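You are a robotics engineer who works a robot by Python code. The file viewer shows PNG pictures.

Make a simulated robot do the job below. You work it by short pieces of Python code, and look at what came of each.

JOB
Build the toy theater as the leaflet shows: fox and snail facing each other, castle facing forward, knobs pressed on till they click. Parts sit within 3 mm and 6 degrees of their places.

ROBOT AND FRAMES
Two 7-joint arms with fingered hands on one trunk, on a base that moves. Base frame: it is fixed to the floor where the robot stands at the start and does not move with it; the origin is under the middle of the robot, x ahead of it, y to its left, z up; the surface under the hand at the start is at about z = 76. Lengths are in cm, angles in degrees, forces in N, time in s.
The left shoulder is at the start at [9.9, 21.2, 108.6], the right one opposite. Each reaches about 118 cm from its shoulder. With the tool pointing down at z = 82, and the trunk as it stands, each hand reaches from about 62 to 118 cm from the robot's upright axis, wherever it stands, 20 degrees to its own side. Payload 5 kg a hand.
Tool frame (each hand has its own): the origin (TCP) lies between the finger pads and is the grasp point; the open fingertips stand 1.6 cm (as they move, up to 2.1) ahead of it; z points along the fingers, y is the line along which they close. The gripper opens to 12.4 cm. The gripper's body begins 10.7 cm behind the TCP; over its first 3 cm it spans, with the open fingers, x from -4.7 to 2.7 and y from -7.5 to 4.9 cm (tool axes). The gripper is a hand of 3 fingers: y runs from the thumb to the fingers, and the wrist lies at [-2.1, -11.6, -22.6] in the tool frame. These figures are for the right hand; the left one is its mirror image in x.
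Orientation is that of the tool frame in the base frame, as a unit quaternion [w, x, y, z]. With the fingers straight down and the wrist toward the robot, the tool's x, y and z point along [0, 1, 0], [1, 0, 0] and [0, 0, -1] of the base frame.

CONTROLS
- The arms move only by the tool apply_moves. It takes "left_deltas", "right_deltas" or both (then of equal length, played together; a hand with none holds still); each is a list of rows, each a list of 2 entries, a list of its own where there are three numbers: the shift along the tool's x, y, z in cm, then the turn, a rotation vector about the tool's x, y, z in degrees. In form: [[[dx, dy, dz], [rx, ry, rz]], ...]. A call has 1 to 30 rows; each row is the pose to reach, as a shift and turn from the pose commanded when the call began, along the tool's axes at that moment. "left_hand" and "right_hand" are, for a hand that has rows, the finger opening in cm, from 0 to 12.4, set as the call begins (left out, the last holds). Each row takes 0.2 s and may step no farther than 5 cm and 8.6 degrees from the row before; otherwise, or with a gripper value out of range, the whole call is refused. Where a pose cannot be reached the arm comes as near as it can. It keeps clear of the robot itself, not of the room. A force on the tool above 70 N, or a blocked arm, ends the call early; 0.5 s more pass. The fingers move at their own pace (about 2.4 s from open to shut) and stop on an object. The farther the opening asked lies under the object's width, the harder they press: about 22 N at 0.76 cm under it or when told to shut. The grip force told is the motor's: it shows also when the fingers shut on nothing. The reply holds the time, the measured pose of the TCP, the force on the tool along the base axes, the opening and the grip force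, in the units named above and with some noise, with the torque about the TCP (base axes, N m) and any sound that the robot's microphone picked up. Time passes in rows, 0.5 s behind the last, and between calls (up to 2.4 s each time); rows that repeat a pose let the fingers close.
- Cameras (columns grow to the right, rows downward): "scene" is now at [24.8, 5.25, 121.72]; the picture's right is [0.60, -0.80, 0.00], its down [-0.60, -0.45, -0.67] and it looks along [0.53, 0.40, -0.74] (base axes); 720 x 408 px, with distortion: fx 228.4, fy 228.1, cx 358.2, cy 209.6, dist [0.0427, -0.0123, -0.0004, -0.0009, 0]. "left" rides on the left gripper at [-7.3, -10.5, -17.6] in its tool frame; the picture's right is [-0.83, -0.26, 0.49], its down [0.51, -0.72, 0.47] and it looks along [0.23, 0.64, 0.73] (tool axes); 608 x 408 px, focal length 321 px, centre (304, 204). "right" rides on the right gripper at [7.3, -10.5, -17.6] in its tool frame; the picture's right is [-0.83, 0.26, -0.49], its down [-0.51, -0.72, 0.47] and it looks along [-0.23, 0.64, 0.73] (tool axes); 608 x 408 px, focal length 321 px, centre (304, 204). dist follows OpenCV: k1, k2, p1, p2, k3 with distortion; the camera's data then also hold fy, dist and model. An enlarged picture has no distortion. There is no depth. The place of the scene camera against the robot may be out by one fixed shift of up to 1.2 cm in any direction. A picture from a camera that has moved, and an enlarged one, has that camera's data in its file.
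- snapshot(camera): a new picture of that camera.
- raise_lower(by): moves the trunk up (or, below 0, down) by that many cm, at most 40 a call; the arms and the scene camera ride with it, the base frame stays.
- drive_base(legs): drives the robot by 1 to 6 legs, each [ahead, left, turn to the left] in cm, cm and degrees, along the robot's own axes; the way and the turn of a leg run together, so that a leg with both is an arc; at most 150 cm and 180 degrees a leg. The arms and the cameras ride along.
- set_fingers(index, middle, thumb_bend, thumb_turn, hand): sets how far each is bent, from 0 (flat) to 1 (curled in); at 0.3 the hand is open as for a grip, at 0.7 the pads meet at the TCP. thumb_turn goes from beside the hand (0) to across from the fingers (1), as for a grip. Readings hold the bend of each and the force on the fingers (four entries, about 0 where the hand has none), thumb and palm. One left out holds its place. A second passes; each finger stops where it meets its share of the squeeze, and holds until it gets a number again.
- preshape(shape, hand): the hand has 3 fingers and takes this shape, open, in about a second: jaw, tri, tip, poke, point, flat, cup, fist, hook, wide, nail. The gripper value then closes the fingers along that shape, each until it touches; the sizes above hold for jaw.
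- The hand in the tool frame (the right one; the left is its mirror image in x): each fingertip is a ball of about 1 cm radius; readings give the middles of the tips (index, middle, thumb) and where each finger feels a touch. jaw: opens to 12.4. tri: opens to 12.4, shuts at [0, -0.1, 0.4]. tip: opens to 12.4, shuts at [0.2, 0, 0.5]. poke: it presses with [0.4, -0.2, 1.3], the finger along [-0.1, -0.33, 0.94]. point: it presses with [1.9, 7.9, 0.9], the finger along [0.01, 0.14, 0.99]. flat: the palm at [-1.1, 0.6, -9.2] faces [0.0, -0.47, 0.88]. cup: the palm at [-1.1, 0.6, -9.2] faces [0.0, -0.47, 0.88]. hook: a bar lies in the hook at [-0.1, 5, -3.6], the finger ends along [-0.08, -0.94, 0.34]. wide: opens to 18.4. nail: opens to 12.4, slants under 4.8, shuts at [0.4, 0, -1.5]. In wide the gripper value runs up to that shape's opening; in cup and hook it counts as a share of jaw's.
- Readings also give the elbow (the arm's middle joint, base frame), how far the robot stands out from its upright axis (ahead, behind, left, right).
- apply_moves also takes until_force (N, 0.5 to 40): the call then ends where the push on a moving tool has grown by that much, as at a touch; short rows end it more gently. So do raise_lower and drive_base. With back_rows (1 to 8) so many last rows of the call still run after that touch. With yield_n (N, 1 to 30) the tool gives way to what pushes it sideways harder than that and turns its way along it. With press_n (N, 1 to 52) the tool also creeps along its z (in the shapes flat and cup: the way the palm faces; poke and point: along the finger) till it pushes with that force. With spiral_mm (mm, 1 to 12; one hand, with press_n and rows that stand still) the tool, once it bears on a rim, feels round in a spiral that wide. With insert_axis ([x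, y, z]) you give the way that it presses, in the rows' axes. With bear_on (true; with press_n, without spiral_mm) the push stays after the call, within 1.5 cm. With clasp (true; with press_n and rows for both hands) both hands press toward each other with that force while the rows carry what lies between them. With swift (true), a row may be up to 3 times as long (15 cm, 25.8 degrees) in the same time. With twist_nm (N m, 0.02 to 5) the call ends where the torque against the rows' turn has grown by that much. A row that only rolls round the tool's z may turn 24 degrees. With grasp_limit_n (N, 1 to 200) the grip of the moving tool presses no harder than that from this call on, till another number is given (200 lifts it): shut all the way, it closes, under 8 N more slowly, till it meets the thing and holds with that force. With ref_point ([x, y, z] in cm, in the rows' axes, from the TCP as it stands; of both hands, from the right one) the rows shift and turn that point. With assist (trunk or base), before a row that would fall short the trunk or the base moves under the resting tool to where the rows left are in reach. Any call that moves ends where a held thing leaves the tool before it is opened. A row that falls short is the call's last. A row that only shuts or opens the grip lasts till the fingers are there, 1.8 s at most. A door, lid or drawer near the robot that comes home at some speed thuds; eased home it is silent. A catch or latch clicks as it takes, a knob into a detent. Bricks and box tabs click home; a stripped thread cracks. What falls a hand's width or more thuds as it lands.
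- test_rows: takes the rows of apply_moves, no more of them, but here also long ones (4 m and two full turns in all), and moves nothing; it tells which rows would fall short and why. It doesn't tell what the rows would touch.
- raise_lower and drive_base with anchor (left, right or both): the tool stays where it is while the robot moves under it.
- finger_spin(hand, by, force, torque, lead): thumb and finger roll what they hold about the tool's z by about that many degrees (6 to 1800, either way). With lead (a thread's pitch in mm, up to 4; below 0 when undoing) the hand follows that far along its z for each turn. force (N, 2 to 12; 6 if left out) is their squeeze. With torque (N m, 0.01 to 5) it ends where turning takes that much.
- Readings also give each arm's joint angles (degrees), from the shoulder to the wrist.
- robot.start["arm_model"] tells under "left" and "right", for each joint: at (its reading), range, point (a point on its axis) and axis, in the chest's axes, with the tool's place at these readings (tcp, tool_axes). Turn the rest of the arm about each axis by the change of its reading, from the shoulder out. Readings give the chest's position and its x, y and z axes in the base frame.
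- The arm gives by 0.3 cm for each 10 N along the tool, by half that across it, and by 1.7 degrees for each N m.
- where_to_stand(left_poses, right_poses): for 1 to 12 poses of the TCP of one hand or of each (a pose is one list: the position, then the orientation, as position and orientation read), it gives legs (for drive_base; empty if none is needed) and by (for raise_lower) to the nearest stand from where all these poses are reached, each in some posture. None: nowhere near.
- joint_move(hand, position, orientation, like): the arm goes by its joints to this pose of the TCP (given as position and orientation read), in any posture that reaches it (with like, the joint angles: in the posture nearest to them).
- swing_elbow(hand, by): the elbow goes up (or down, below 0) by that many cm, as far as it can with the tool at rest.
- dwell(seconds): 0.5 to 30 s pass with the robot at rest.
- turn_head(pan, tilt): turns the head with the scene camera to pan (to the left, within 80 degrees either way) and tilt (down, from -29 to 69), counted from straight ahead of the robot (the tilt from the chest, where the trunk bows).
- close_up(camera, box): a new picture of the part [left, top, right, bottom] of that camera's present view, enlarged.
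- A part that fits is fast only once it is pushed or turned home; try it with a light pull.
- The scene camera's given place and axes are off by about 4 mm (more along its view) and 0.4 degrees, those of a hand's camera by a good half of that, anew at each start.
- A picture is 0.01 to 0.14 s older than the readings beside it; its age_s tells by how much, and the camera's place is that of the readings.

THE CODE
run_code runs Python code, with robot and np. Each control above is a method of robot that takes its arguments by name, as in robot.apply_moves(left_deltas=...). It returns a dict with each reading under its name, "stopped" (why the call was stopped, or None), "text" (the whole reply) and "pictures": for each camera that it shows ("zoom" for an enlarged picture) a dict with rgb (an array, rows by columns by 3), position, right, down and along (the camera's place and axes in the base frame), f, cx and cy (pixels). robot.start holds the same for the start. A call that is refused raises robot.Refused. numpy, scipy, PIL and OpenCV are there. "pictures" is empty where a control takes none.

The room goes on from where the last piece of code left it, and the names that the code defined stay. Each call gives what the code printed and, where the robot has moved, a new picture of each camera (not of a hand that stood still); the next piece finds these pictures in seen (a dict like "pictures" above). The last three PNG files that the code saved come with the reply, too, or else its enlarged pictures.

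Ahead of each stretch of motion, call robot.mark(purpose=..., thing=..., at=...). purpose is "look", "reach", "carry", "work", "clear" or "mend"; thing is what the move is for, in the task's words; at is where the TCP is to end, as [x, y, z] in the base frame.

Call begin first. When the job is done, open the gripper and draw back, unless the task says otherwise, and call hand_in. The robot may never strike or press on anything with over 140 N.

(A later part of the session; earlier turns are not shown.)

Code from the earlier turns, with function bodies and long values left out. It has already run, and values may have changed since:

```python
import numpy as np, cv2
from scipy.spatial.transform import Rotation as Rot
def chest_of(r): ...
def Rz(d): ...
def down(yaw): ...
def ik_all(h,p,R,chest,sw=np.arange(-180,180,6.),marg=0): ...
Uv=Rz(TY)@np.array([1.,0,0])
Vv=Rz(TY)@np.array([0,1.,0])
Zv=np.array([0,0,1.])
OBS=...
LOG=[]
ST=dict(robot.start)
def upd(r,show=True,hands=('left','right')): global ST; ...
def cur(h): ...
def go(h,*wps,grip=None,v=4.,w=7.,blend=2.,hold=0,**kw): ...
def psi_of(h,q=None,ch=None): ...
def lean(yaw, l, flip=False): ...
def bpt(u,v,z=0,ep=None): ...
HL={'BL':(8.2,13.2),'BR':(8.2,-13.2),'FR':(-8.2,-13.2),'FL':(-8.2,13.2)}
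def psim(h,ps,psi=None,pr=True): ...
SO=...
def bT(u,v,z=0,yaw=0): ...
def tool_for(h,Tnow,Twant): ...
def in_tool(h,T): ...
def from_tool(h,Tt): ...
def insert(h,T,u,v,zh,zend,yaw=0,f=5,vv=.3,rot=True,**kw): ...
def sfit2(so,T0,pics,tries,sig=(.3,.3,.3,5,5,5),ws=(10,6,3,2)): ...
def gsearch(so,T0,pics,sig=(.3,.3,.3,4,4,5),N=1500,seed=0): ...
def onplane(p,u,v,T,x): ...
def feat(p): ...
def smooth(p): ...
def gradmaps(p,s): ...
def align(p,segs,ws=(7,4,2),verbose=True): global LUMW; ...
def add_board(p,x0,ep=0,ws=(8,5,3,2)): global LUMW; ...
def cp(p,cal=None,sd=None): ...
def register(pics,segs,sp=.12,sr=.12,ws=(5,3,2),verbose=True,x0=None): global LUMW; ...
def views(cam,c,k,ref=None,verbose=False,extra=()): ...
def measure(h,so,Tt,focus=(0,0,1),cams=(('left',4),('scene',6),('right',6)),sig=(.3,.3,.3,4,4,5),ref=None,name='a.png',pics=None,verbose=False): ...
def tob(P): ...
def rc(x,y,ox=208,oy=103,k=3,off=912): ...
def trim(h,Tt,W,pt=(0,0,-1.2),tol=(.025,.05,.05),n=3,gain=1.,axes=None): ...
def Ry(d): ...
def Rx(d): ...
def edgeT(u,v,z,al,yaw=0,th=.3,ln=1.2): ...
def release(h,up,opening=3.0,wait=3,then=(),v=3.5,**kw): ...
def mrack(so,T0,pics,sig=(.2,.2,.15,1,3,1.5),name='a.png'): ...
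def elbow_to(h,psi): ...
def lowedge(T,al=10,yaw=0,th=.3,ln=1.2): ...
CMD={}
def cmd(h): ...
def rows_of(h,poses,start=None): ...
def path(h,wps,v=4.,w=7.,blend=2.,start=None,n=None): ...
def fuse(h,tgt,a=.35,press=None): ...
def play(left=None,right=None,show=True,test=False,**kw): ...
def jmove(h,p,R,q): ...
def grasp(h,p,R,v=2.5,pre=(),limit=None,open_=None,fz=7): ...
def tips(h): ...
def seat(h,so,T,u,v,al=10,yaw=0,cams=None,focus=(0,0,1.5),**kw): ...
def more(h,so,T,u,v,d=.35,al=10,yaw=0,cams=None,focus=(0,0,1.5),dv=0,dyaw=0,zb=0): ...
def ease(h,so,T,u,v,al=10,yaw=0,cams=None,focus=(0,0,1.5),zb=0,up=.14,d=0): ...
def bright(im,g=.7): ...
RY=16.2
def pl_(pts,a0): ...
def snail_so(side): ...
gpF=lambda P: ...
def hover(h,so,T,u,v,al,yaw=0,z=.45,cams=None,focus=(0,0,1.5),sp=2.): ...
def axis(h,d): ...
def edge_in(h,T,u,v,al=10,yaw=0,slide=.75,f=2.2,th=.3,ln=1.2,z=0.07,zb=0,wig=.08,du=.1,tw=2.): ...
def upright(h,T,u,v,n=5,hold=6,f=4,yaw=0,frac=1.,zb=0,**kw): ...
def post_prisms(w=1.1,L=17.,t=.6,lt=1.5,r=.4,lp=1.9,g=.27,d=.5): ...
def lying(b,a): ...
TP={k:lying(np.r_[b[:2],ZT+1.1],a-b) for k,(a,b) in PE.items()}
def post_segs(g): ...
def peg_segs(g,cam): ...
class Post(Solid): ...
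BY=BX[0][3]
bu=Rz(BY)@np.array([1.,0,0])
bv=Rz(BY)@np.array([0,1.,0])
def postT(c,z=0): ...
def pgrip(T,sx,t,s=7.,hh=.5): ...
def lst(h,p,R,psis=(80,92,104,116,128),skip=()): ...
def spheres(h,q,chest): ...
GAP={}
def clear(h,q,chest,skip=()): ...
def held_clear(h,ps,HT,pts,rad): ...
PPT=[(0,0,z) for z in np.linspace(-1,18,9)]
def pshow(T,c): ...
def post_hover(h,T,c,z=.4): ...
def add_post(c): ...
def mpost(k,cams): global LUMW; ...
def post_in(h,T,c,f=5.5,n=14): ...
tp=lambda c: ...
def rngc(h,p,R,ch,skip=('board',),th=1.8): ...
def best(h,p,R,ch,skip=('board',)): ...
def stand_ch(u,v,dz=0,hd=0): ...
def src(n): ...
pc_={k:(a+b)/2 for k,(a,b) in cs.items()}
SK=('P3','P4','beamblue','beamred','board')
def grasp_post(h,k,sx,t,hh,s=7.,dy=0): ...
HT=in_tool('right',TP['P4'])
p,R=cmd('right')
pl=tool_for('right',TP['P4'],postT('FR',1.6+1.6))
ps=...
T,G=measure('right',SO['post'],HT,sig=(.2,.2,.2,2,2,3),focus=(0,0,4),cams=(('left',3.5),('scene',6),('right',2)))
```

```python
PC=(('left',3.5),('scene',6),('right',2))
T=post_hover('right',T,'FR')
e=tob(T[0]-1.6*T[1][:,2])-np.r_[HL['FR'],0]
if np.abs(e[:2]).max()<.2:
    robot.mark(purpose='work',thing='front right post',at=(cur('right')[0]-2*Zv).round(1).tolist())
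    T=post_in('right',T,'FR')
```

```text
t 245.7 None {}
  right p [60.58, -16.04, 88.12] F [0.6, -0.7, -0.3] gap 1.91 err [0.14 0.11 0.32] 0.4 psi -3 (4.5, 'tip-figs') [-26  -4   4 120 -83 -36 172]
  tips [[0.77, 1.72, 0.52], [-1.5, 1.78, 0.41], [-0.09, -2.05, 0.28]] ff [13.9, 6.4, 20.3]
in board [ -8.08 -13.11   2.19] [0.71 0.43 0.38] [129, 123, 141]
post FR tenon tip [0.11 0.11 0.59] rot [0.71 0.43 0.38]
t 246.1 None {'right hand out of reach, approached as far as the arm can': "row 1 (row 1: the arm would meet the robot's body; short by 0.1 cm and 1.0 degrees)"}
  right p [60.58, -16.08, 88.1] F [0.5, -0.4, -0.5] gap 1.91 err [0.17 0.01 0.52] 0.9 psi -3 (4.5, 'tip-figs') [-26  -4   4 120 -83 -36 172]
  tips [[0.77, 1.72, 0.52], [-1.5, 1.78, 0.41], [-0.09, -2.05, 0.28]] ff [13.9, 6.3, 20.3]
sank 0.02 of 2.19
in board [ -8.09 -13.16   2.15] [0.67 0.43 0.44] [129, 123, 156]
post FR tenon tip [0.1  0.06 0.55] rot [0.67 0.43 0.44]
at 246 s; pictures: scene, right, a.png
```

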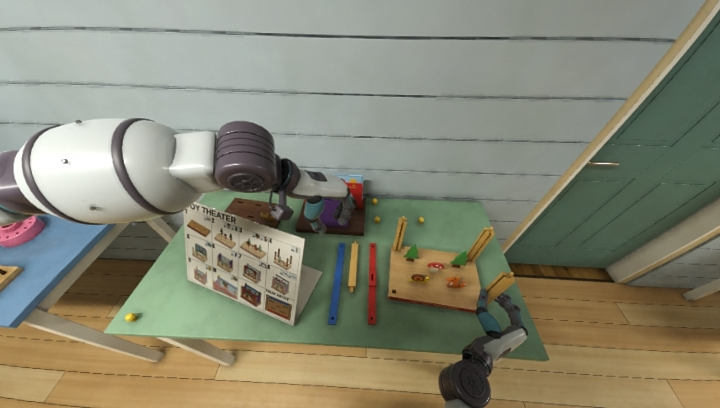

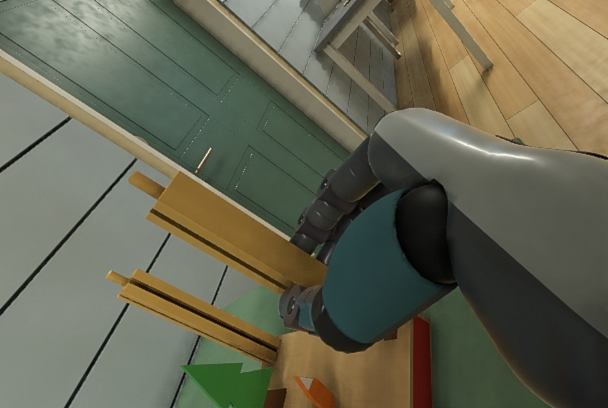

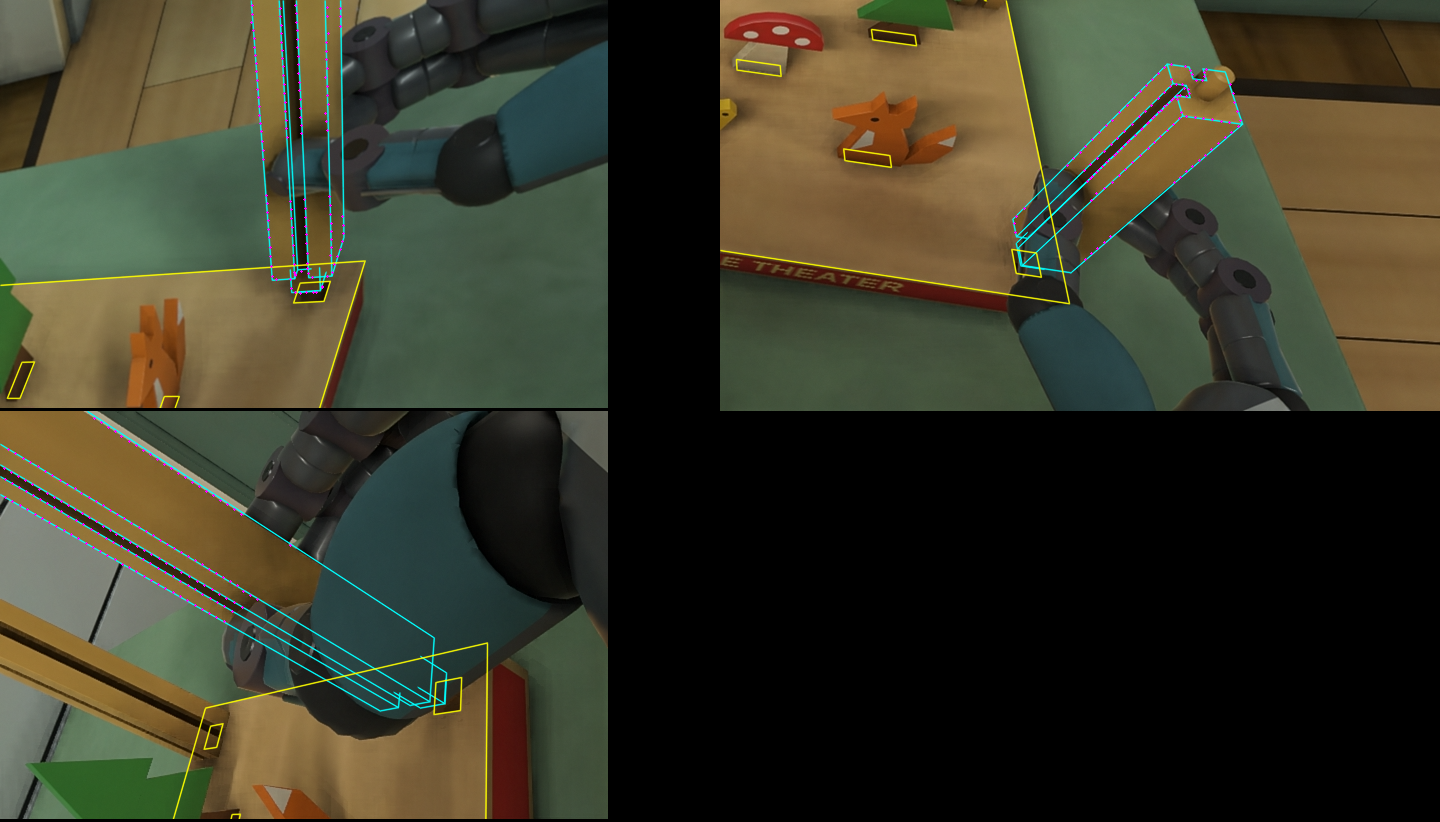

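```python
CMD.pop('right',None)
for tl in (-1,-1.5,-2,-2.5):
    W=postT('FR',1.6+.3);Q=Rot.from_rotvec(np.radians(tl)*bu).as_matrix();tipc=bpt(*HL['FR'],.3)
    W=(tipc+Q@(W[0]-tipc),Q@W[1]);a_=tool_for('right',T,W)
    ps=[a_]*2+[(a_[0]-z*Zv,a_[1]) for z in (.5,1,1.5,2,2.3)]
    print(tl,play(right=ps,test=True).split('\n')[0])
    print('   ',[(int(psi),np.round(q).astype(int).tolist()) for psi,q in ik_all('right',*ps[-1],chest_of(ST),sw=np.array([0,5,10,15,20.])) if q[1]<90 and q[6]>100])
```

```text
-1 right hand would fall short: row 1, 2, 3, 4, 5, 6, 7 (row 1: joint 7 at its end (1 is at the shoulder); short by 0.4 cm and 2.0 degrees; another posture of the arm reaches the last pose; with assist the robot looks for a place from which the rows are in reach)
    []
-1.5 right hand would fall short: row 1, 2, 3, 4, 5, 6, 7 (row 1: joint 7 at its end (1 is at the shoulder); short by 0.4 cm and 2.0 degrees; another posture of the arm reaches the last pose; with assist the robot looks for a place from which the rows are in reach)
    []
-2 right hand would fall short: row 1, 2, 3, 4, 5, 6, 7 (row 1: joint 7 at its end (1 is at the shoulder); short by 0.4 cm and 3.0 degrees; another posture of the arm reaches the last pose; with assist the robot looks for a place from which the rows are in reach)
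    []
-2.5 right hand would fall short: row 1, 2, 3, 4, 5, 6, 7 (row 1: joint 7 at its end (1 is at the shoulder); short by 0.5 cm and 3.0 degrees; another posture of the arm reaches the last pose; with assist the robot looks for a place from which the rows are in reach)
    []
at 246 s; pictures: scene
```

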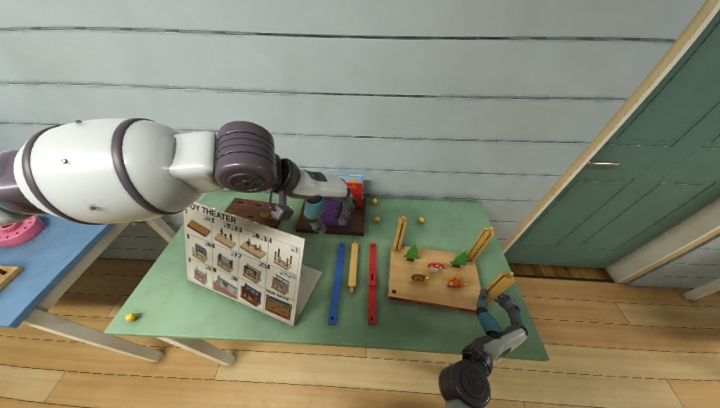

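```python
fin=tool_for('right',T,postT('FR'))
def q7s(P_,ch,psis=(0,10,20,30)):
    return [(int(psi),int(round(q[6]+180)),int(round(q[1]))) for psi,q in ik_all('right',*P_,ch,sw=np.array(psis,float)) if q[1]<90 and abs(q[6])<90]
print('now',q7s(cur('right'),chest_of(ST),(-3,0,10)))
for tl in (-3,0,3):
    Q=Rot.from_rotvec(np.radians(tl)*bu).as_matrix();print('tilt',tl,q7s((fin[0],Q@fin[1]),chest_of(ST)))
c0=chest_of(ST)
for dz in (-3,-6.5,-10): print('dz',dz,q7s(fin,(c0[0]+dz*Zv-.6*dz*Uv,c0[1])))
for u,v,hd in ((3,-2,0),(13,-2,0),(8,-7,0),(8,3,0),(8,-2,8),(8,-2,-8)): print(u,v,hd,q7s(fin,stand_ch(u,v,0,hd)))
print(c0)
```

```text
now [(-3, 172, -4), (0, 172, -2), (10, 174, 7)]
tilt -3 [(0, 179, -1), (10, 179, 7), (20, 181, 15), (30, 182, 23)]
tilt 0 [(0, 178, -1), (10, 179, 7), (20, 181, 15), (30, 183, 23)]
tilt 3 [(0, 177, -2), (10, 179, 7), (20, 181, 15), (30, 184, 23)]
dz -3 [(0, 174, -2), (10, 176, 7), (20, 178, 15), (30, 181, 23)]
dz -6.5 [(0, 170, -2), (10, 173, 7), (20, 175, 15), (30, 178, 24)]
dz -10 [(0, 166, -3), (10, 169, 6), (20, 172, 15), (30, 175, 24)]
3 -2 0 [(0, 173, -1), (10, 175, 7), (20, 177, 15), (30, 180, 23)]
13 -2 0 [(0, 183, -3), (10, 184, 6), (20, 185, 14), (30, 186, 22)]
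8 -7 0 [(0, 179, 6), (10, 180, 14), (20, 182, 22), (30, 184, 29)]
8 3 0 [(0, 175, -9), (10, 177, -1), (20, 179, 7), (30, 181, 16)]
8 -2 8 [(0, 181, -7), (10, 181, 1), (20, 183, 9), (30, 185, 17)]
8 -2 -8 [(0, 175, 2), (10, 176, 11), (20, 179, 18), (30, 181, 26)]
(array([  6.74,   0.6 , 137.94]), array([[ 0.92, -0.37,  0.12],
       [ 0.37,  0.93,  0.05],
       [-0.13,  0.  ,  0.99]]))
at 246 s; pictures: none, as the robot has not moved
```

```python
old=[l for l in LOG if 226<l['t']<229][-1];cA=chest_of(old);cB=chest_of(ST);print(cA[0],cB[0],Rot.from_matrix(cA[1].T@cB[1]).as_rotvec(degrees=True))
def ch_at(dz,du=0,dv=0):
    f=-dz/6.45;rv=Rot.from_matrix(cB[1].T@cA[1]).as_rotvec();return (cB[0]+f*(cA[0]-cB[0])+du*Uv+dv*Vv,cB[1]@Rot.from_rotvec(rv*f).as_matrix())
add_post('FR')
def evalall(ch):
    print('  FR',q7s(fin,ch))
    GAP['left']=3.6;g=pgrip(TP['P3'],-1,26,s=15,hh=.85);pl=pgrip(postT('FL'),-1,26,s=15,hh=.85)
    print('  P3',rngc('left',*g,ch,SK,th=1.2),rngc('left',g[0]+6*Zv,g[1],ch,SK,th=1.2),'FL',rngc('left',*pl,ch))
    GAP['left']=2;GAP['right']=2;add_post('FL');h='left'
    for k in ('back','pur1'):
        p=pc_[k].copy();p[2]=91
        print('  pick',k,rngc(h,p,down(24),ch,skip=('pan_'+k,),th=.5),'| up',rngc(h,p+18*Zv,down(24),ch),end='')
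    print()
    for nm,(bu_,bv_),yw in (('rear',(8.2,0),0),('front',(-8.2,0),0),('L',(0,13.2),-90),('R',(0,-13.2),-90)):
        print('  place',nm,rngc(h,bpt(bu_,bv_,14.6),down(BY+yw),ch),'| up',rngc(h,bpt(bu_,bv_,34),down(BY+yw),ch),end='')
    print();OBS.pop('postFL')
    print('  crown',[rngc('left',np.array([57.95,67.78,z]),lean(RY,-22,1),ch,th=1) for z in (80.5,86)]);GAP.clear()
for dz,du in ((0,0),(-6.5,0),(-9,0),(0,-8),(-4,-6),(-6.5,-5)):
    print(dz,du);evalall(ch_at(dz,du))
```

```text
[ 10.93   2.41 131.58] [  6.74   0.6  137.94] [  0.01 -12.74   0.  ]
0 0
  FR [(0, 178, -1), (10, 179, 7), (20, 181, 15), (30, 183, 23)]
  P3 90:130 100:130 FL -20:120
  pick back -30:-30,50:130 | up -20:-10,10:130  pick pur1 50:130 | up -20:130
  place rear 0:150 | up 50:150  place front -10:140 | up 80:150  place L 0:10,60:130 | up 30:140  place R 10:140 | up 20:150
  crown ['80:140', '100:140']
-6.5 0
  FR [(0, 170, -2), (10, 173, 6), (20, 175, 15), (30, 178, 23)]
  P3 100:130 110:140 FL -20:120
  pick back -20:-20,70:130 | up -20:-20,40:130  pick pur1 70:120 | up 40:120
  place rear 80:150 | up 70:150  place front -10:0,80:140 | up 90:150  place L 70:140 | up 50:140  place R 70:150 | up 30:150
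  crown ['100:130', '110:130']
-9 0
  FR [(0, 167, -3), (10, 170, 6), (20, 173, 15), (30, 176, 23)]
  P3 100:130 110:140 FL -20:120
  pick back -20:-20,70:130 | up -20:-20,50:130  pick pur1 70:120 | up 50:120
  place rear 80:150 | up 80:150  place front 80:140 | up 100:140  place L 70:140 | up 60:140  place R 70:150 | up 30:150
  crown ['100:130', '110:130']
0 -8
  FR [(0, 171, -1), (10, 173, 7), (20, 176, 15), (30, 179, 23)]
  P3 90:130 100:130 FL -20:120
  pick back -30:-20,30:130 | up -30:130  pick pur1 50:130 | up -20:130
  place rear 0:140 | up 10:150  place front -10:150 | up 70:150  place L -10:20,50:130 | up 20:140  place R 10:140 | up 20:150
  crown ['-', '-']
-4 -6
  FR [(0, 167, -1), (10, 170, 7), (20, 173, 16), (30, 176, 24)]
  P3 100:130 110:140 FL -20:120
  pick back -30:-30,60:130 | up -20:-10,10:130  pick pur1 60:130 | up -20:130
  place rear 0:150 | up 50:150  place front 0:140 | up 80:150  place L 10:10,60:130 | up 30:140  place R 10:150 | up 20:150
  crown ['80:140', '100:140']
-6.5 -5
  FR [(0, 164, -2), (10, 168, 7), (20, 171, 16), (30, 174, 24)]
  P3 100:130 110:140 FL -20:120
  pick back 60:130 | up -20:-20,30:130  pick pur1 70:130 | up -20:-20,20:130
  place rear 30:30,70:150 | up 60:150  place front 0:0,80:150 | up 90:150  place L 10:10,70:140 | up 40:140  place R 30:30,70:150 | up 30:150
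  crown ['100:140', '110:130']
at 246 s; pictures: none, as the robot has not moved
```

```python
p,R=cur('left');c9=ch_at(-9)
for dz in (-9,0):
  for psi,q in ik_all('left',p+dz*Zv,R,c9,sw=np.array([60,70,80,90,100,110.])):
    if q[1]<90 and abs(q[4])<100: print(dz,psi,np.round(q).astype(int),clear('left',q,c9))
print(psi_of('left'))
```

```text
85
at 246 s; pictures: none, as the robot has not moved
```

```python
mpost('P3',[('scene',6),('left',2.)])
GAP['left']=3.6
gL=pgrip(TP['P3'],-1,26,s=15,hh=.85)
p,R=cmd('left');print(p,gL[0])
w=[(gL[0]+[-3,-1,25],down(65)),(gL[0]+14*Zv,gL[1])]
ps=path('left',w)
for psi in (85,70,100):
    o_=psim('left',ps,psi=psi);print([None if x is None else (int(x[0]),x[2][0],x[2][1]) for x in o_[::2]])
print([np.round(x[1][4:]).astype(int).tolist() for x in o_[::2] if x])
print(play(left=ps,test=True))
for c_ in (chest_of(ST),c9):
  for psi,q in ik_all('left',*ps[-1],c_,sw=np.array([90,100,110,120,130.])):
    if q[1]<90 and q[6]>0: print(psi,np.round(q).astype(int),clear('left',q,c_))
```

```text
[48.1  22.78 77.14] [48.06 22.64 77.15] 0.24689132195444344
[ 48.09  27.81 109.45] [61.77 28.9  78.  ]
unreach 0 min (5.4, 'fing-pan_pur1') psi [85, 85, 85, 85, 85, 89, 95, 99] end q [  89.   14. -107.   76.   90. -113.  147.] marg 1
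[(85, 7.5, 'tip-leaf'), (85, 7.6, 'tip-leaf'), (85, 8.2, 'tip-leaf'), (85, 9.1, 'tip-leaf'), (85, 10.4, 'tip-leaf'), (85, 11.3, 'fing-leaf'), (85, 12.2, 'fing-leaf'), (85, 12.2, 'tip-pan_pur1'), (91, 10.4, 'tip-pan_pur1'), (95, 9.0, 'fing-pan_pur1'), (99, 6.5, 'fing-pan_pur1'), (101, 5.4, 'fing-pan_pur1')]
unreach 0 min (5.4, 'fing-pan_pur1') psi [80, 80, 80, 80, 80, 88, 94, 100] end q [  88.   14. -107.   76.   90. -113.  147.] marg 1
[(80, 7.5, 'tip-leaf'), (80, 7.6, 'tip-leaf'), (80, 8.2, 'tip-leaf'), (80, 9.1, 'tip-leaf'), (80, 10.4, 'tip-leaf'), (80, 11.3, 'fing-leaf'), (80, 12.2, 'fing-leaf'), (86, 12.2, 'tip-pan_pur1'), (90, 10.4, 'tip-pan_pur1'), (94, 9.0, 'fing-pan_pur1'), (98, 6.5, 'fing-pan_pur1'), (100, 5.4, 'fing-pan_pur1')]
unreach 0 min (5.4, 'fing-pan_pur1') psi [88, 88, 88, 88, 88, 88, 94, 100] end q [  88.   14. -107.   76.   90. -113.  147.] marg 1
[(88, 7.5, 'tip-leaf'), (88, 7.6, 'tip-leaf'), (88, 8.2, 'tip-leaf'), (88, 9.1, 'tip-leaf'), (88, 10.4, 'tip-leaf'), (88, 11.3, 'fing-leaf'), (88, 12.2, 'fing-leaf'), (88, 12.2, 'tip-pan_pur1'), (90, 10.4, 'tip-pan_pur1'), (94, 9.0, 'fing-pan_pur1'), (98, 6.5, 'fing-pan_pur1'), (100, 5.4, 'fing-pan_pur1')]
[[60, -58, 37], [51, -64, 53], [44, -73, 69], [41, -83, 84], [40, -92, 97], [42, -100, 109], [46, -107, 121], [53, -112, 130], [63, -114, 137], [74, -114, 142], [85, -113, 146], [90, -113, 147]]
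every row is in reach
left fingertips at the last pose, as now bent (base frame): [[61.2, 31.4, 91.0], [59.2, 30.6, 92.0], [62.6, 26.4, 91.6]]
100.0 [  88   14 -107   76   90 -113  147] (5.4, 'fing-pan_pur1')
110.0 [  94   12 -116   76   97 -107  146] (5.4, 'fing-pan_pur1')
120.0 [  99    9 -125   76  105 -101  145] (5.4, 'fing-pan_pur1')
130.0 [ 103    6 -134   76  112  -95  143] (5.4, 'fing-pan_pur1')
110.0 [ 120   17 -114   92  105 -110  156] (5.4, 'fing-pan_pur1')
120.0 [ 126   14 -123   92  111 -102  154] (5.4, 'fing-pan_pur1')
130.0 [ 132   10 -132   92  117  -96  151] (5.4, 'fing-pan_pur1')
at 246 s; pictures: scene, a.png
```

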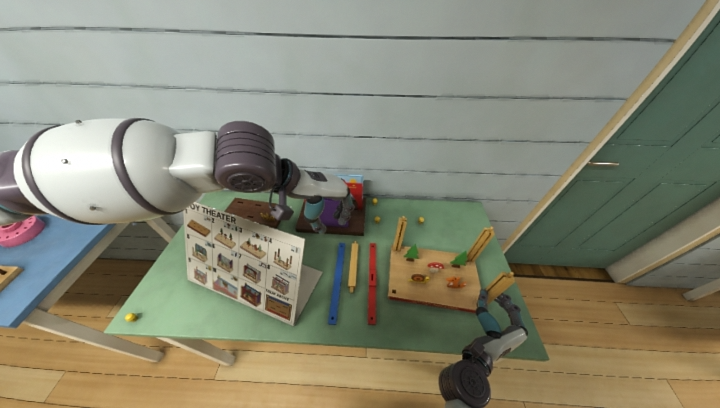

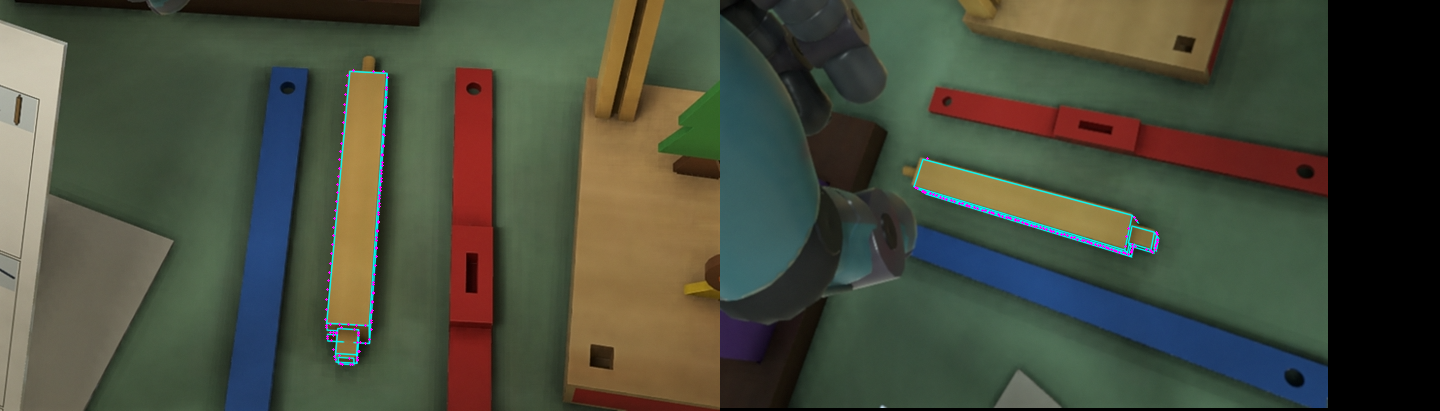

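```python
for u,v,hd in ((2,-2,-10),(1,-2,-12),(2,0,-14),(0,-2,-8)):
    print(u,v,hd);c_=stand_ch(u,v,0,hd);evalall(c_)
    GAP['left']=3.6
    for z in (0,12):
        print('  ',[(int(psi),np.round(q[4:]).astype(int).tolist()) for psi,q in ik_all('left',gL[0]+z*Zv,gL[1],c_,sw=np.array([90,100,120.])) if q[1]<90 and q[6]>0])
    print('  knob4',[(y,rngc('left',np.array([9,79,78.]),down(y),c_,th=1)) for y in (0,30,60)])
    GAP.clear()
```

```text
2 -2 -10
  FR [(0, 170, 3), (10, 172, 10), (20, 175, 18), (30, 178, 25)]
  P3 90:130 100:130 FL -20:120
  pick back -30:-30,50:130 | up -30:130  pick pur1 50:120 | up -30:120
  place rear 0:140 | up 0:150  place front -10:140 | up 80:150  place L 0:10,60:130 | up 20:130  place R 0:140 | up 10:150
  crown ['-30:0,50:140', '90:140']
   [(90, [72, -111, 136]), (100, [81, -106, 137]), (120, [99, -96, 137])]
   [(100, [87, -113, 142]), (120, [103, -101, 141])]
  knob4 [(0, '-30:110'), (30, '-30:100'), (60, '-30:100')]
1 -2 -12
  FR [(0, 169, 3), (10, 171, 11), (20, 174, 18), (30, 177, 25)]
  P3 90:130 100:130 FL -20:120
  pick back -30:-30,50:130 | up -30:130  pick pur1 50:120 | up -30:120
  place rear -10:140 | up 0:150  place front -10:140 | up 80:150  place L 0:10,60:130 | up 20:130  place R 0:140 | up 10:150
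  crown ['-', '90:140']
   [(90, [72, -111, 135]), (100, [81, -106, 137]), (120, [99, -96, 137])]
   [(100, [87, -113, 142]), (120, [103, -101, 141])]
  knob4 [(0, '-30:110'), (30, '-30:100'), (60, '-30:100')]
2 0 -14
  FR [(0, 168, 2), (10, 170, 10), (20, 174, 18), (30, 177, 25)]
  P3 90:130 100:130 FL -20:120
  pick back -30:-30,50:130 | up -30:130  pick pur1 50:120 | up -30:120
  place rear -10:140 | up 0:10,40:150  place front -10:140 | up 80:150  place L 0:10,60:130 | up 20:130  place R 0:140 | up 10:150
  crown ['80:140', '100:140']
   [(90, [74, -111, 139]), (100, [83, -106, 140]), (120, [100, -96, 140])]
   [(100, [89, -113, 145]), (120, [104, -101, 144])]
  knob4 [(0, '-20:100'), (30, '-30:100'), (60, '-30:100')]
0 -2 -8
  FR [(0, 169, 2), (10, 172, 10), (20, 174, 17), (30, 178, 25)]
  P3 90:130 100:130 FL -20:120
  pick back -30:-30,40:130 | up -30:130  pick pur1 50:130 | up -30:120
  place rear 0:140 | up 10:150  place front -10:140 | up 80:150  place L 0:20,60:130 | up 20:130  place R 0:140 | up 10:150
  crown ['-', '-']
   [(90, [71, -110, 131]), (100, [80, -106, 132]), (120, [98, -97, 132])]
   [(100, [85, -113, 138]), (120, [102, -102, 137])]
  knob4 [(0, '-30:110'), (30, '-30:110'), (60, '-30:110')]
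at 246 s; pictures: none, as the robot has not moved
```

```python
HT=in_tool('right',T)
robot.mark(purpose='carry',thing='front right post',at=cur('right')[0].round(1).tolist())
r=upd(robot.drive_base(legs=[[-6.5,1.,-14]],anchor='right'));CMD.clear()
print(ST['robot x, y, heading'],psi_of('right'),psi_of('left'));tips('right')
for cam,k in (('scene',6),('left',2.5),('right',1.5)): views(cam,bpt(0,0,0),k,verbose=True)
T,G=measure('right',SO['post'],HT,sig=(.12,.12,.15,1,1,2),focus=(0,0,4),cams=PC);pshow(T,'FR')
```

```text
t 246.7 stopped None {'right_touch': [[0.76, 1.01, 0.49], [-1.59, 1.07, 0.33], [-0.11, -1.47, 0.33]], 'cut short': 'leg 1'}
  left p [48.12, 27.61, 109.31] F [0.6, 0.6, 0.6] T [0.04, -0.01, 0.0] gap 3.15 gf 0.1 el [9.2, 67.74, 130.68] q [80.7, 61.4, -80.7, 137.1, 61.3, -59.8, 32.8]
  right p [60.45, -16.15, 88.04] F [0.6, 1.2, -1.1] T [0.02, 0.0, -0.02] gap 1.91 gf 21.8 el [-7.02, -23.74, 95.88] q [-26.0, -4.2, 3.9, 120.2, -82.7, -36.2, 171.6]
[8.33, 1.06, 21.5] -3 85
  tips [[0.77, 1.72, 0.52], [-1.5, 1.78, 0.41], [-0.09, -2.05, 0.28]] ff [13.9, 6.4, 20.3]
reg scene [ 0.01  0.03 -0.01  0.02  0.   -0.  ] [87, 95, 47]
reg left [ 0.07  0.03  0.09 -0.08  0.03 -0.11] [83, 92, 90]
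reg right [-0.16  0.06  0.03 -0.05 -0.07  0.02] [11, 13, 11]
in board [ -8.15 -13.17   2.12] [0.77 0.48 0.05] [133, 122, 138]
post FR tenon tip [0.04 0.06 0.52] rot [0.77 0.48 0.05]
at 247 s; pictures: scene, a.png
```

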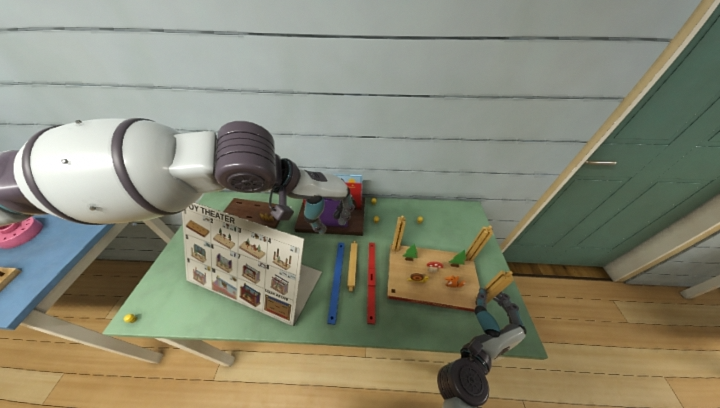

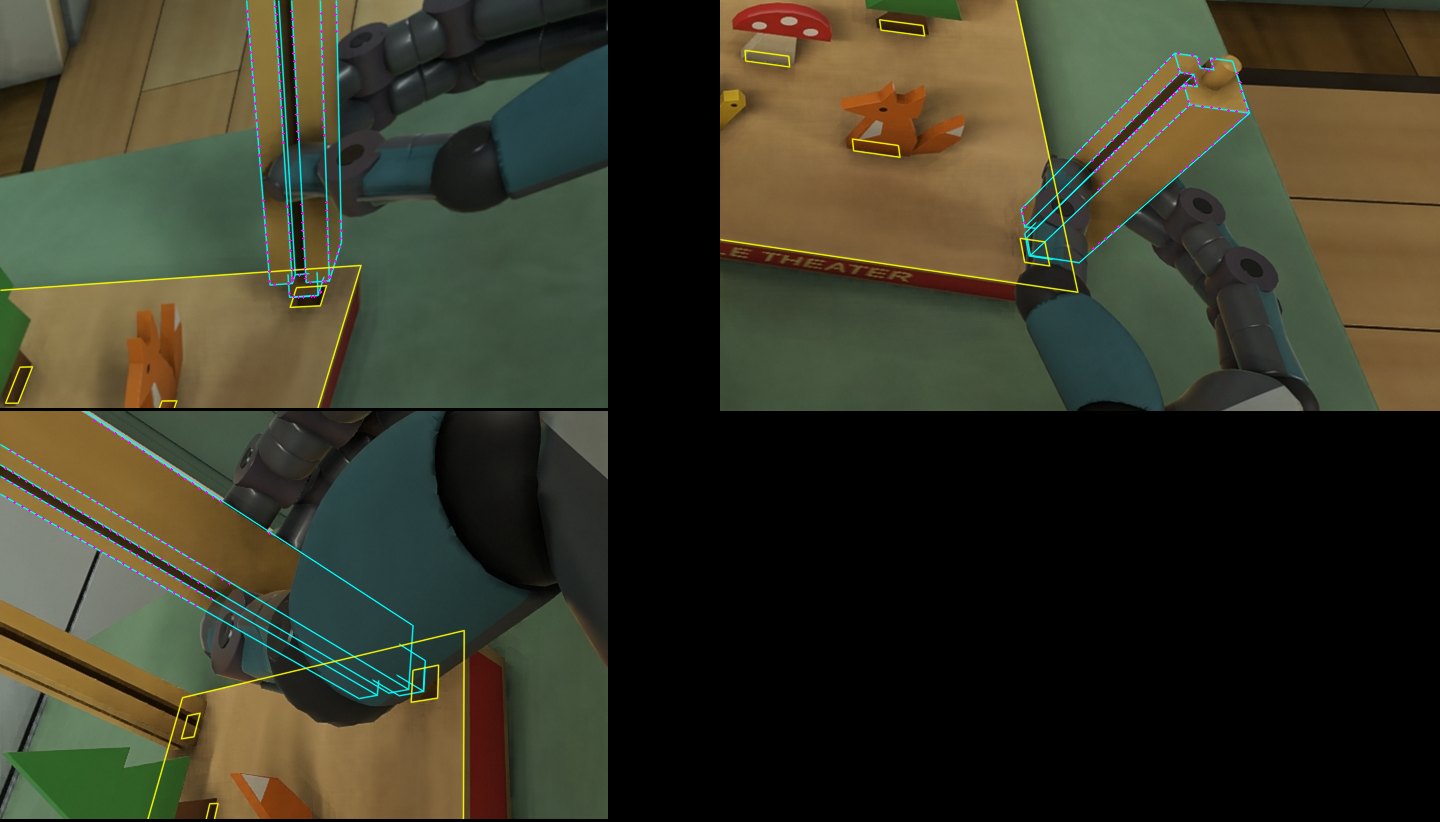

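```python
print(r['text'])
```

```text
t: 246.7
left_position: [48.12, 27.61, 109.31]
left_orientation: [0.001, 0.846, 0.534, 0.003]
left_contact_force: [0.6, 0.6, 0.6]
left_ft_torque: [0.04, -0.01, 0.0]
left_finger_gap: 3.15
left_grasp_force: 0.1
left_shape: jaw
left_bend: [0.6, 0.6, 0.6, 1.0]
left_finger forces: [0.0, 0.0, 0.0, 0.1, 0.0, 0.0]
left_fingertips: [[-0.97, 2.49, 0.48], [1.51, 2.56, 0.46], [-0.05, -2.71, 0.27]]
left_joint angles: [80.7, 61.4, -80.7, 137.1, 61.3, -59.8, 32.8]
left_elbow: [9.2, 67.74, 130.68]
right_position: [60.45, -16.15, 88.04]
right_orientation: [-0.111, 0.751, 0.1, 0.644]
right_contact_force: [0.6, 1.2, -1.1]
right_ft_torque: [0.02, 0.0, -0.02]
right_finger_gap: 1.91
right_grasp_force: 21.8
right_shape: jaw
right_bend: [0.66, 0.65, 0.63, 1.0]
right_finger forces: [13.9, 6.4, 0.0, 0.0, 20.3, 0.0]
right_fingertips: [[0.77, 1.72, 0.52], [-1.5, 1.78, 0.41], [-0.09, -2.05, 0.28]]
right_touch: [[0.76, 1.01, 0.49], [-1.59, 1.07, 0.33], [-0.11, -1.47, 0.33]]
right_joint angles: [-26.0, -4.2, 3.9, 120.2, -82.7, -36.2, 171.6]
right_elbow: [-7.02, -23.74, 95.88]
trunk travel left (down, up): [-56.1, 0.3]
robot x, y, heading: [8.33, 1.06, 21.5]
stands out: [54.1, 30.5, 69.4, 41.9]
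chest position: [6.64, 0.54, 137.97]
chest axes: [[0.9222, 0.3645, -0.1288], [-0.3676, 0.93, 0.0], [0.1198, 0.0473, 0.9917]]
head pan, tilt: [5.1, 48.1]
cut short: leg 1
at 247 s; pictures: none, as the robot has not moved
```

```python
p,R=cur('right')
robot.mark(purpose='mend',thing='front right post',at=(p+3*Zv).round(1).tolist())
go('right',(p+3*Zv+.5*bu,R),v=1.5,blend=1)
r=upd(robot.drive_base(legs=[[-6.4,1.,-13.5]],anchor='right'));CMD.clear()
print(ST['robot x, y, heading'],psi_of('right'),psi_of('left'));tips('right')
for cam,k in (('scene',6),('left',2.5),('right',1.5)): views(cam,bpt(0,0,0),k,verbose=True)
T,G=measure('right',SO['post'],HT,sig=(.12,.12,.15,1,1,2),focus=(0,0,4),cams=PC);pshow(T,'FR')
```

```text
t 248.1 None {}
  right p [60.92, -15.79, 91.0] F [0.2, 0.5, -0.8] gap 1.91 err [-0.    0.2  -0.04] 0.0 psi 4 (-0.4, 'tip-postFR') [-26   2   0 124 -76 -44 168]
t 251.0 stopped None {'right_touch': [[0.8, 0.94, 0.47], [-1.57, 1.15, 0.41], [-0.09, -1.43, 0.31]]}
  left p [46.64, 16.79, 109.32] F [-0.8, -0.5, 0.6] T [0.04, 0.0, 0.01] gap 3.15 gf 0.0 el [18.31, 64.89, 130.77] q [81.0, 61.5, -80.5, 137.3, 61.4, -59.9, 32.9]
  right p [60.81, -16.05, 90.93] F [-0.1, 0.7, -0.6] T [0.02, 0.0, 0.03] gap 1.91 gf 21.9 el [-6.62, -24.52, 91.08] q [-11.0, 3.6, -8.4, 115.6, -68.6, -40.1, 156.1]
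[1.58, 0.62, 8.0] 1 85
  tips [[0.77, 1.72, 0.52], [-1.5, 1.78, 0.41], [-0.09, -2.05, 0.28]] ff [14.0, 6.3, 20.3]
reg scene [ 0.01 -0.02  0.11  0.05 -0.02  0.01] [89, 85, 43]
reg left [ 0.02 -0.01  0.2  -0.03  0.05 -0.13] [78, 87, 81]
reg right [-0.15  0.    0.04 -0.05 -0.09 -0.  ] [18, 28, 19]
in board [ -7.85 -13.22   5.09] [ 0.72  0.7  -0.38] [150, 97, 128]
post FR tenon tip [ 0.33 -0.    3.49] rot [ 0.72  0.7  -0.38]
at 251 s; pictures: scene, right, left, a.png
```

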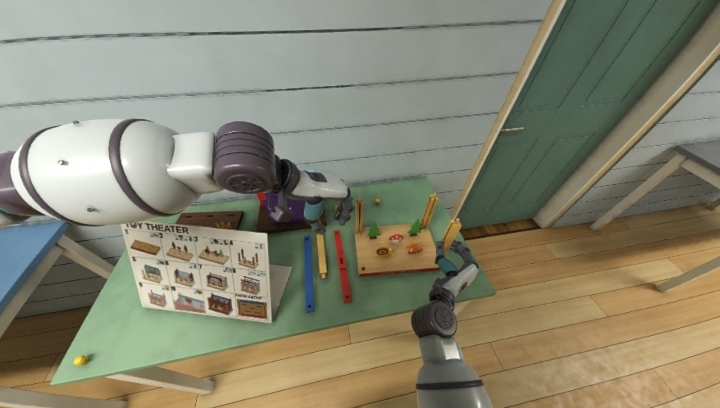

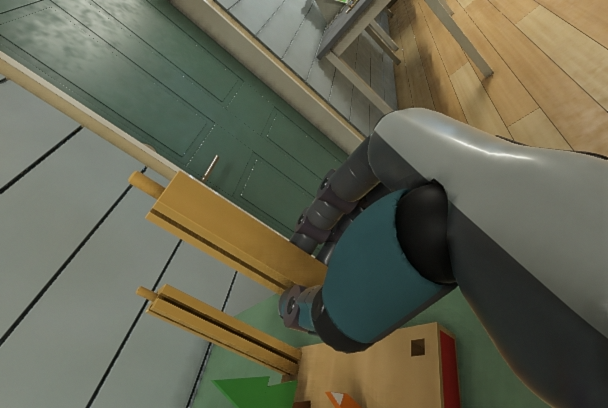

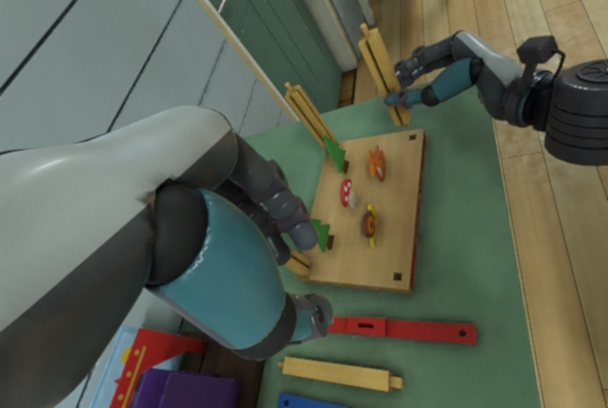

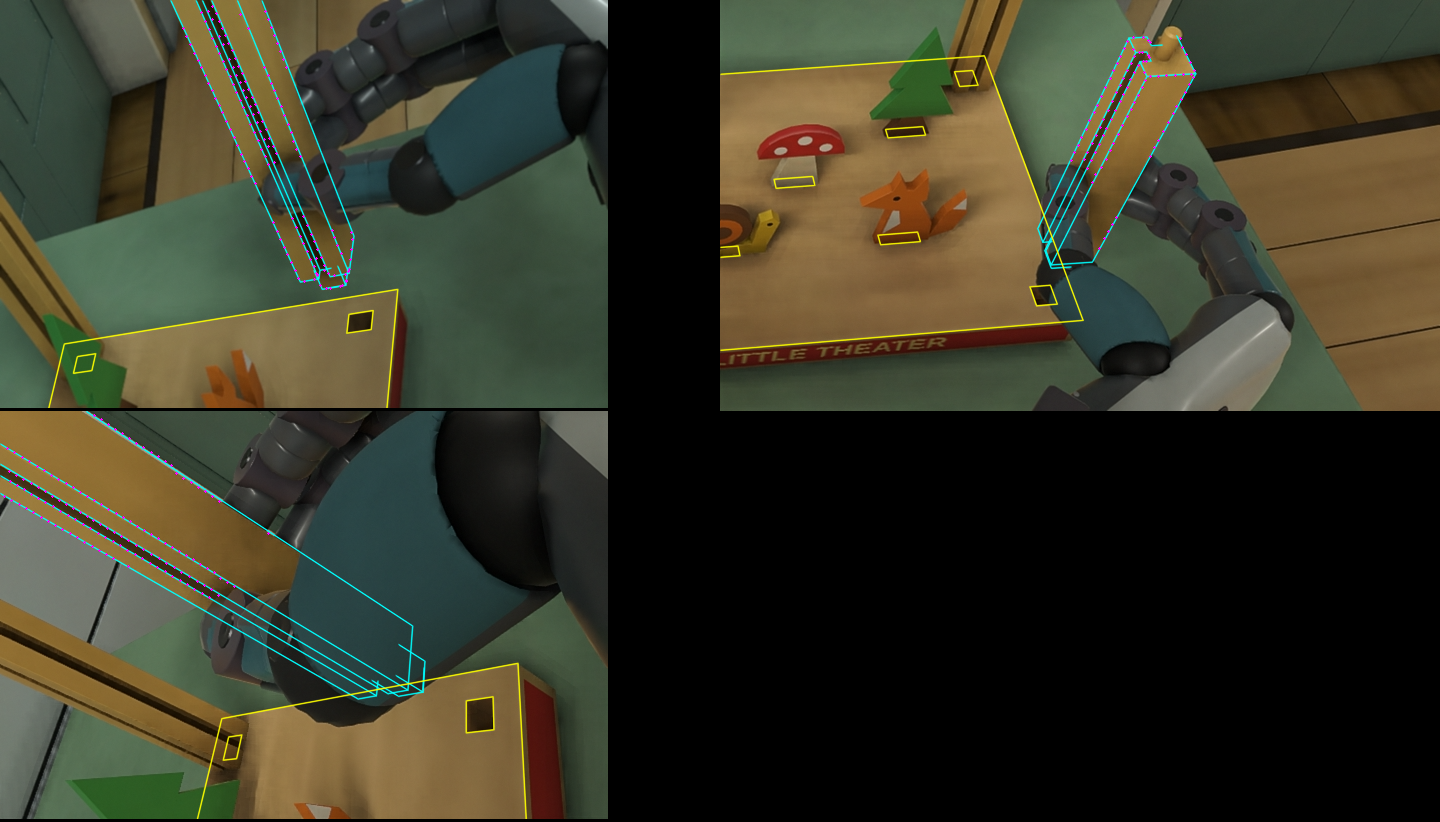

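```python
OBS.pop('postFR')
a_=tool_for('right',T,postT('FR'));tx=play(right=[(a_[0]+z*Zv,a_[1]) for z in (4,3,2,1,0,-.4)],test=True);print(tx)
if tx.startswith('every'):
    robot.mark(purpose='carry',thing='front right post',at=a_[0].round(1).tolist())
    T=post_hover('right',T,'FR')
    e=tob(T[0]-1.6*T[1][:,2])-np.r_[HL['FR'],0]
    if np.abs(e[:2]).max()<.2:
        robot.mark(purpose='work',thing='front right post',at=a_[0].round(1).tolist())
        T=post_in('right',T,'FR')
```

```text
every row is in reach
right fingertips at the last pose, as now bent (base frame): [[61.5, -17.6, 86.2], [61.1, -17.7, 83.8], [60.0, -14.0, 85.4]]
t 252.2 None {}
  right p [60.47, -16.11, 87.91] F [1.0, 0.2, -1.0] gap 1.91 err [ 0.11 -0.02  0.08] 0.2 psi 1 (4.4, 'tip-figs') [-12   3  -8 111 -76 -37 164]
  tips [[0.77, 1.72, 0.52], [-1.5, 1.78, 0.41], [-0.09, -2.05, 0.28]] ff [13.9, 6.3, 20.3]
in board [ -8.17 -13.27   2.  ] [-0.12 -0.    0.1 ] [159, 89, 136]
post FR tenon tip [ 0.03 -0.07  0.4 ] rot [-0.12 -0.    0.1 ]
t 255.2 None {'right_mean force': [0.1, -0.19, 0.91]}
  right p [60.46, -16.01, 85.86] F [0.0, -0.4, 5.3] gap 1.91 err [ 0.04  0.06 -1.7 ] 0.4 psi 0 (4.2, 'tip-figs') [-12   3  -8 108 -80 -36 168]
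  tips [[0.77, 1.72, 0.52], [-1.5, 1.78, 0.41], [-0.02, -2.17, 0.34]] ff [14.5, 6.2, 20.3]
sank 2.05 of 2.0
in board [ -8.21 -13.17   0.1 ] [ 0.04 -0.16  0.13] [143, 90, 137]
post FR tenon tip [-0.    0.04 -1.5 ] rot [ 0.04 -0.16  0.13]
at 255 s; pictures: scene, right, a.png
```

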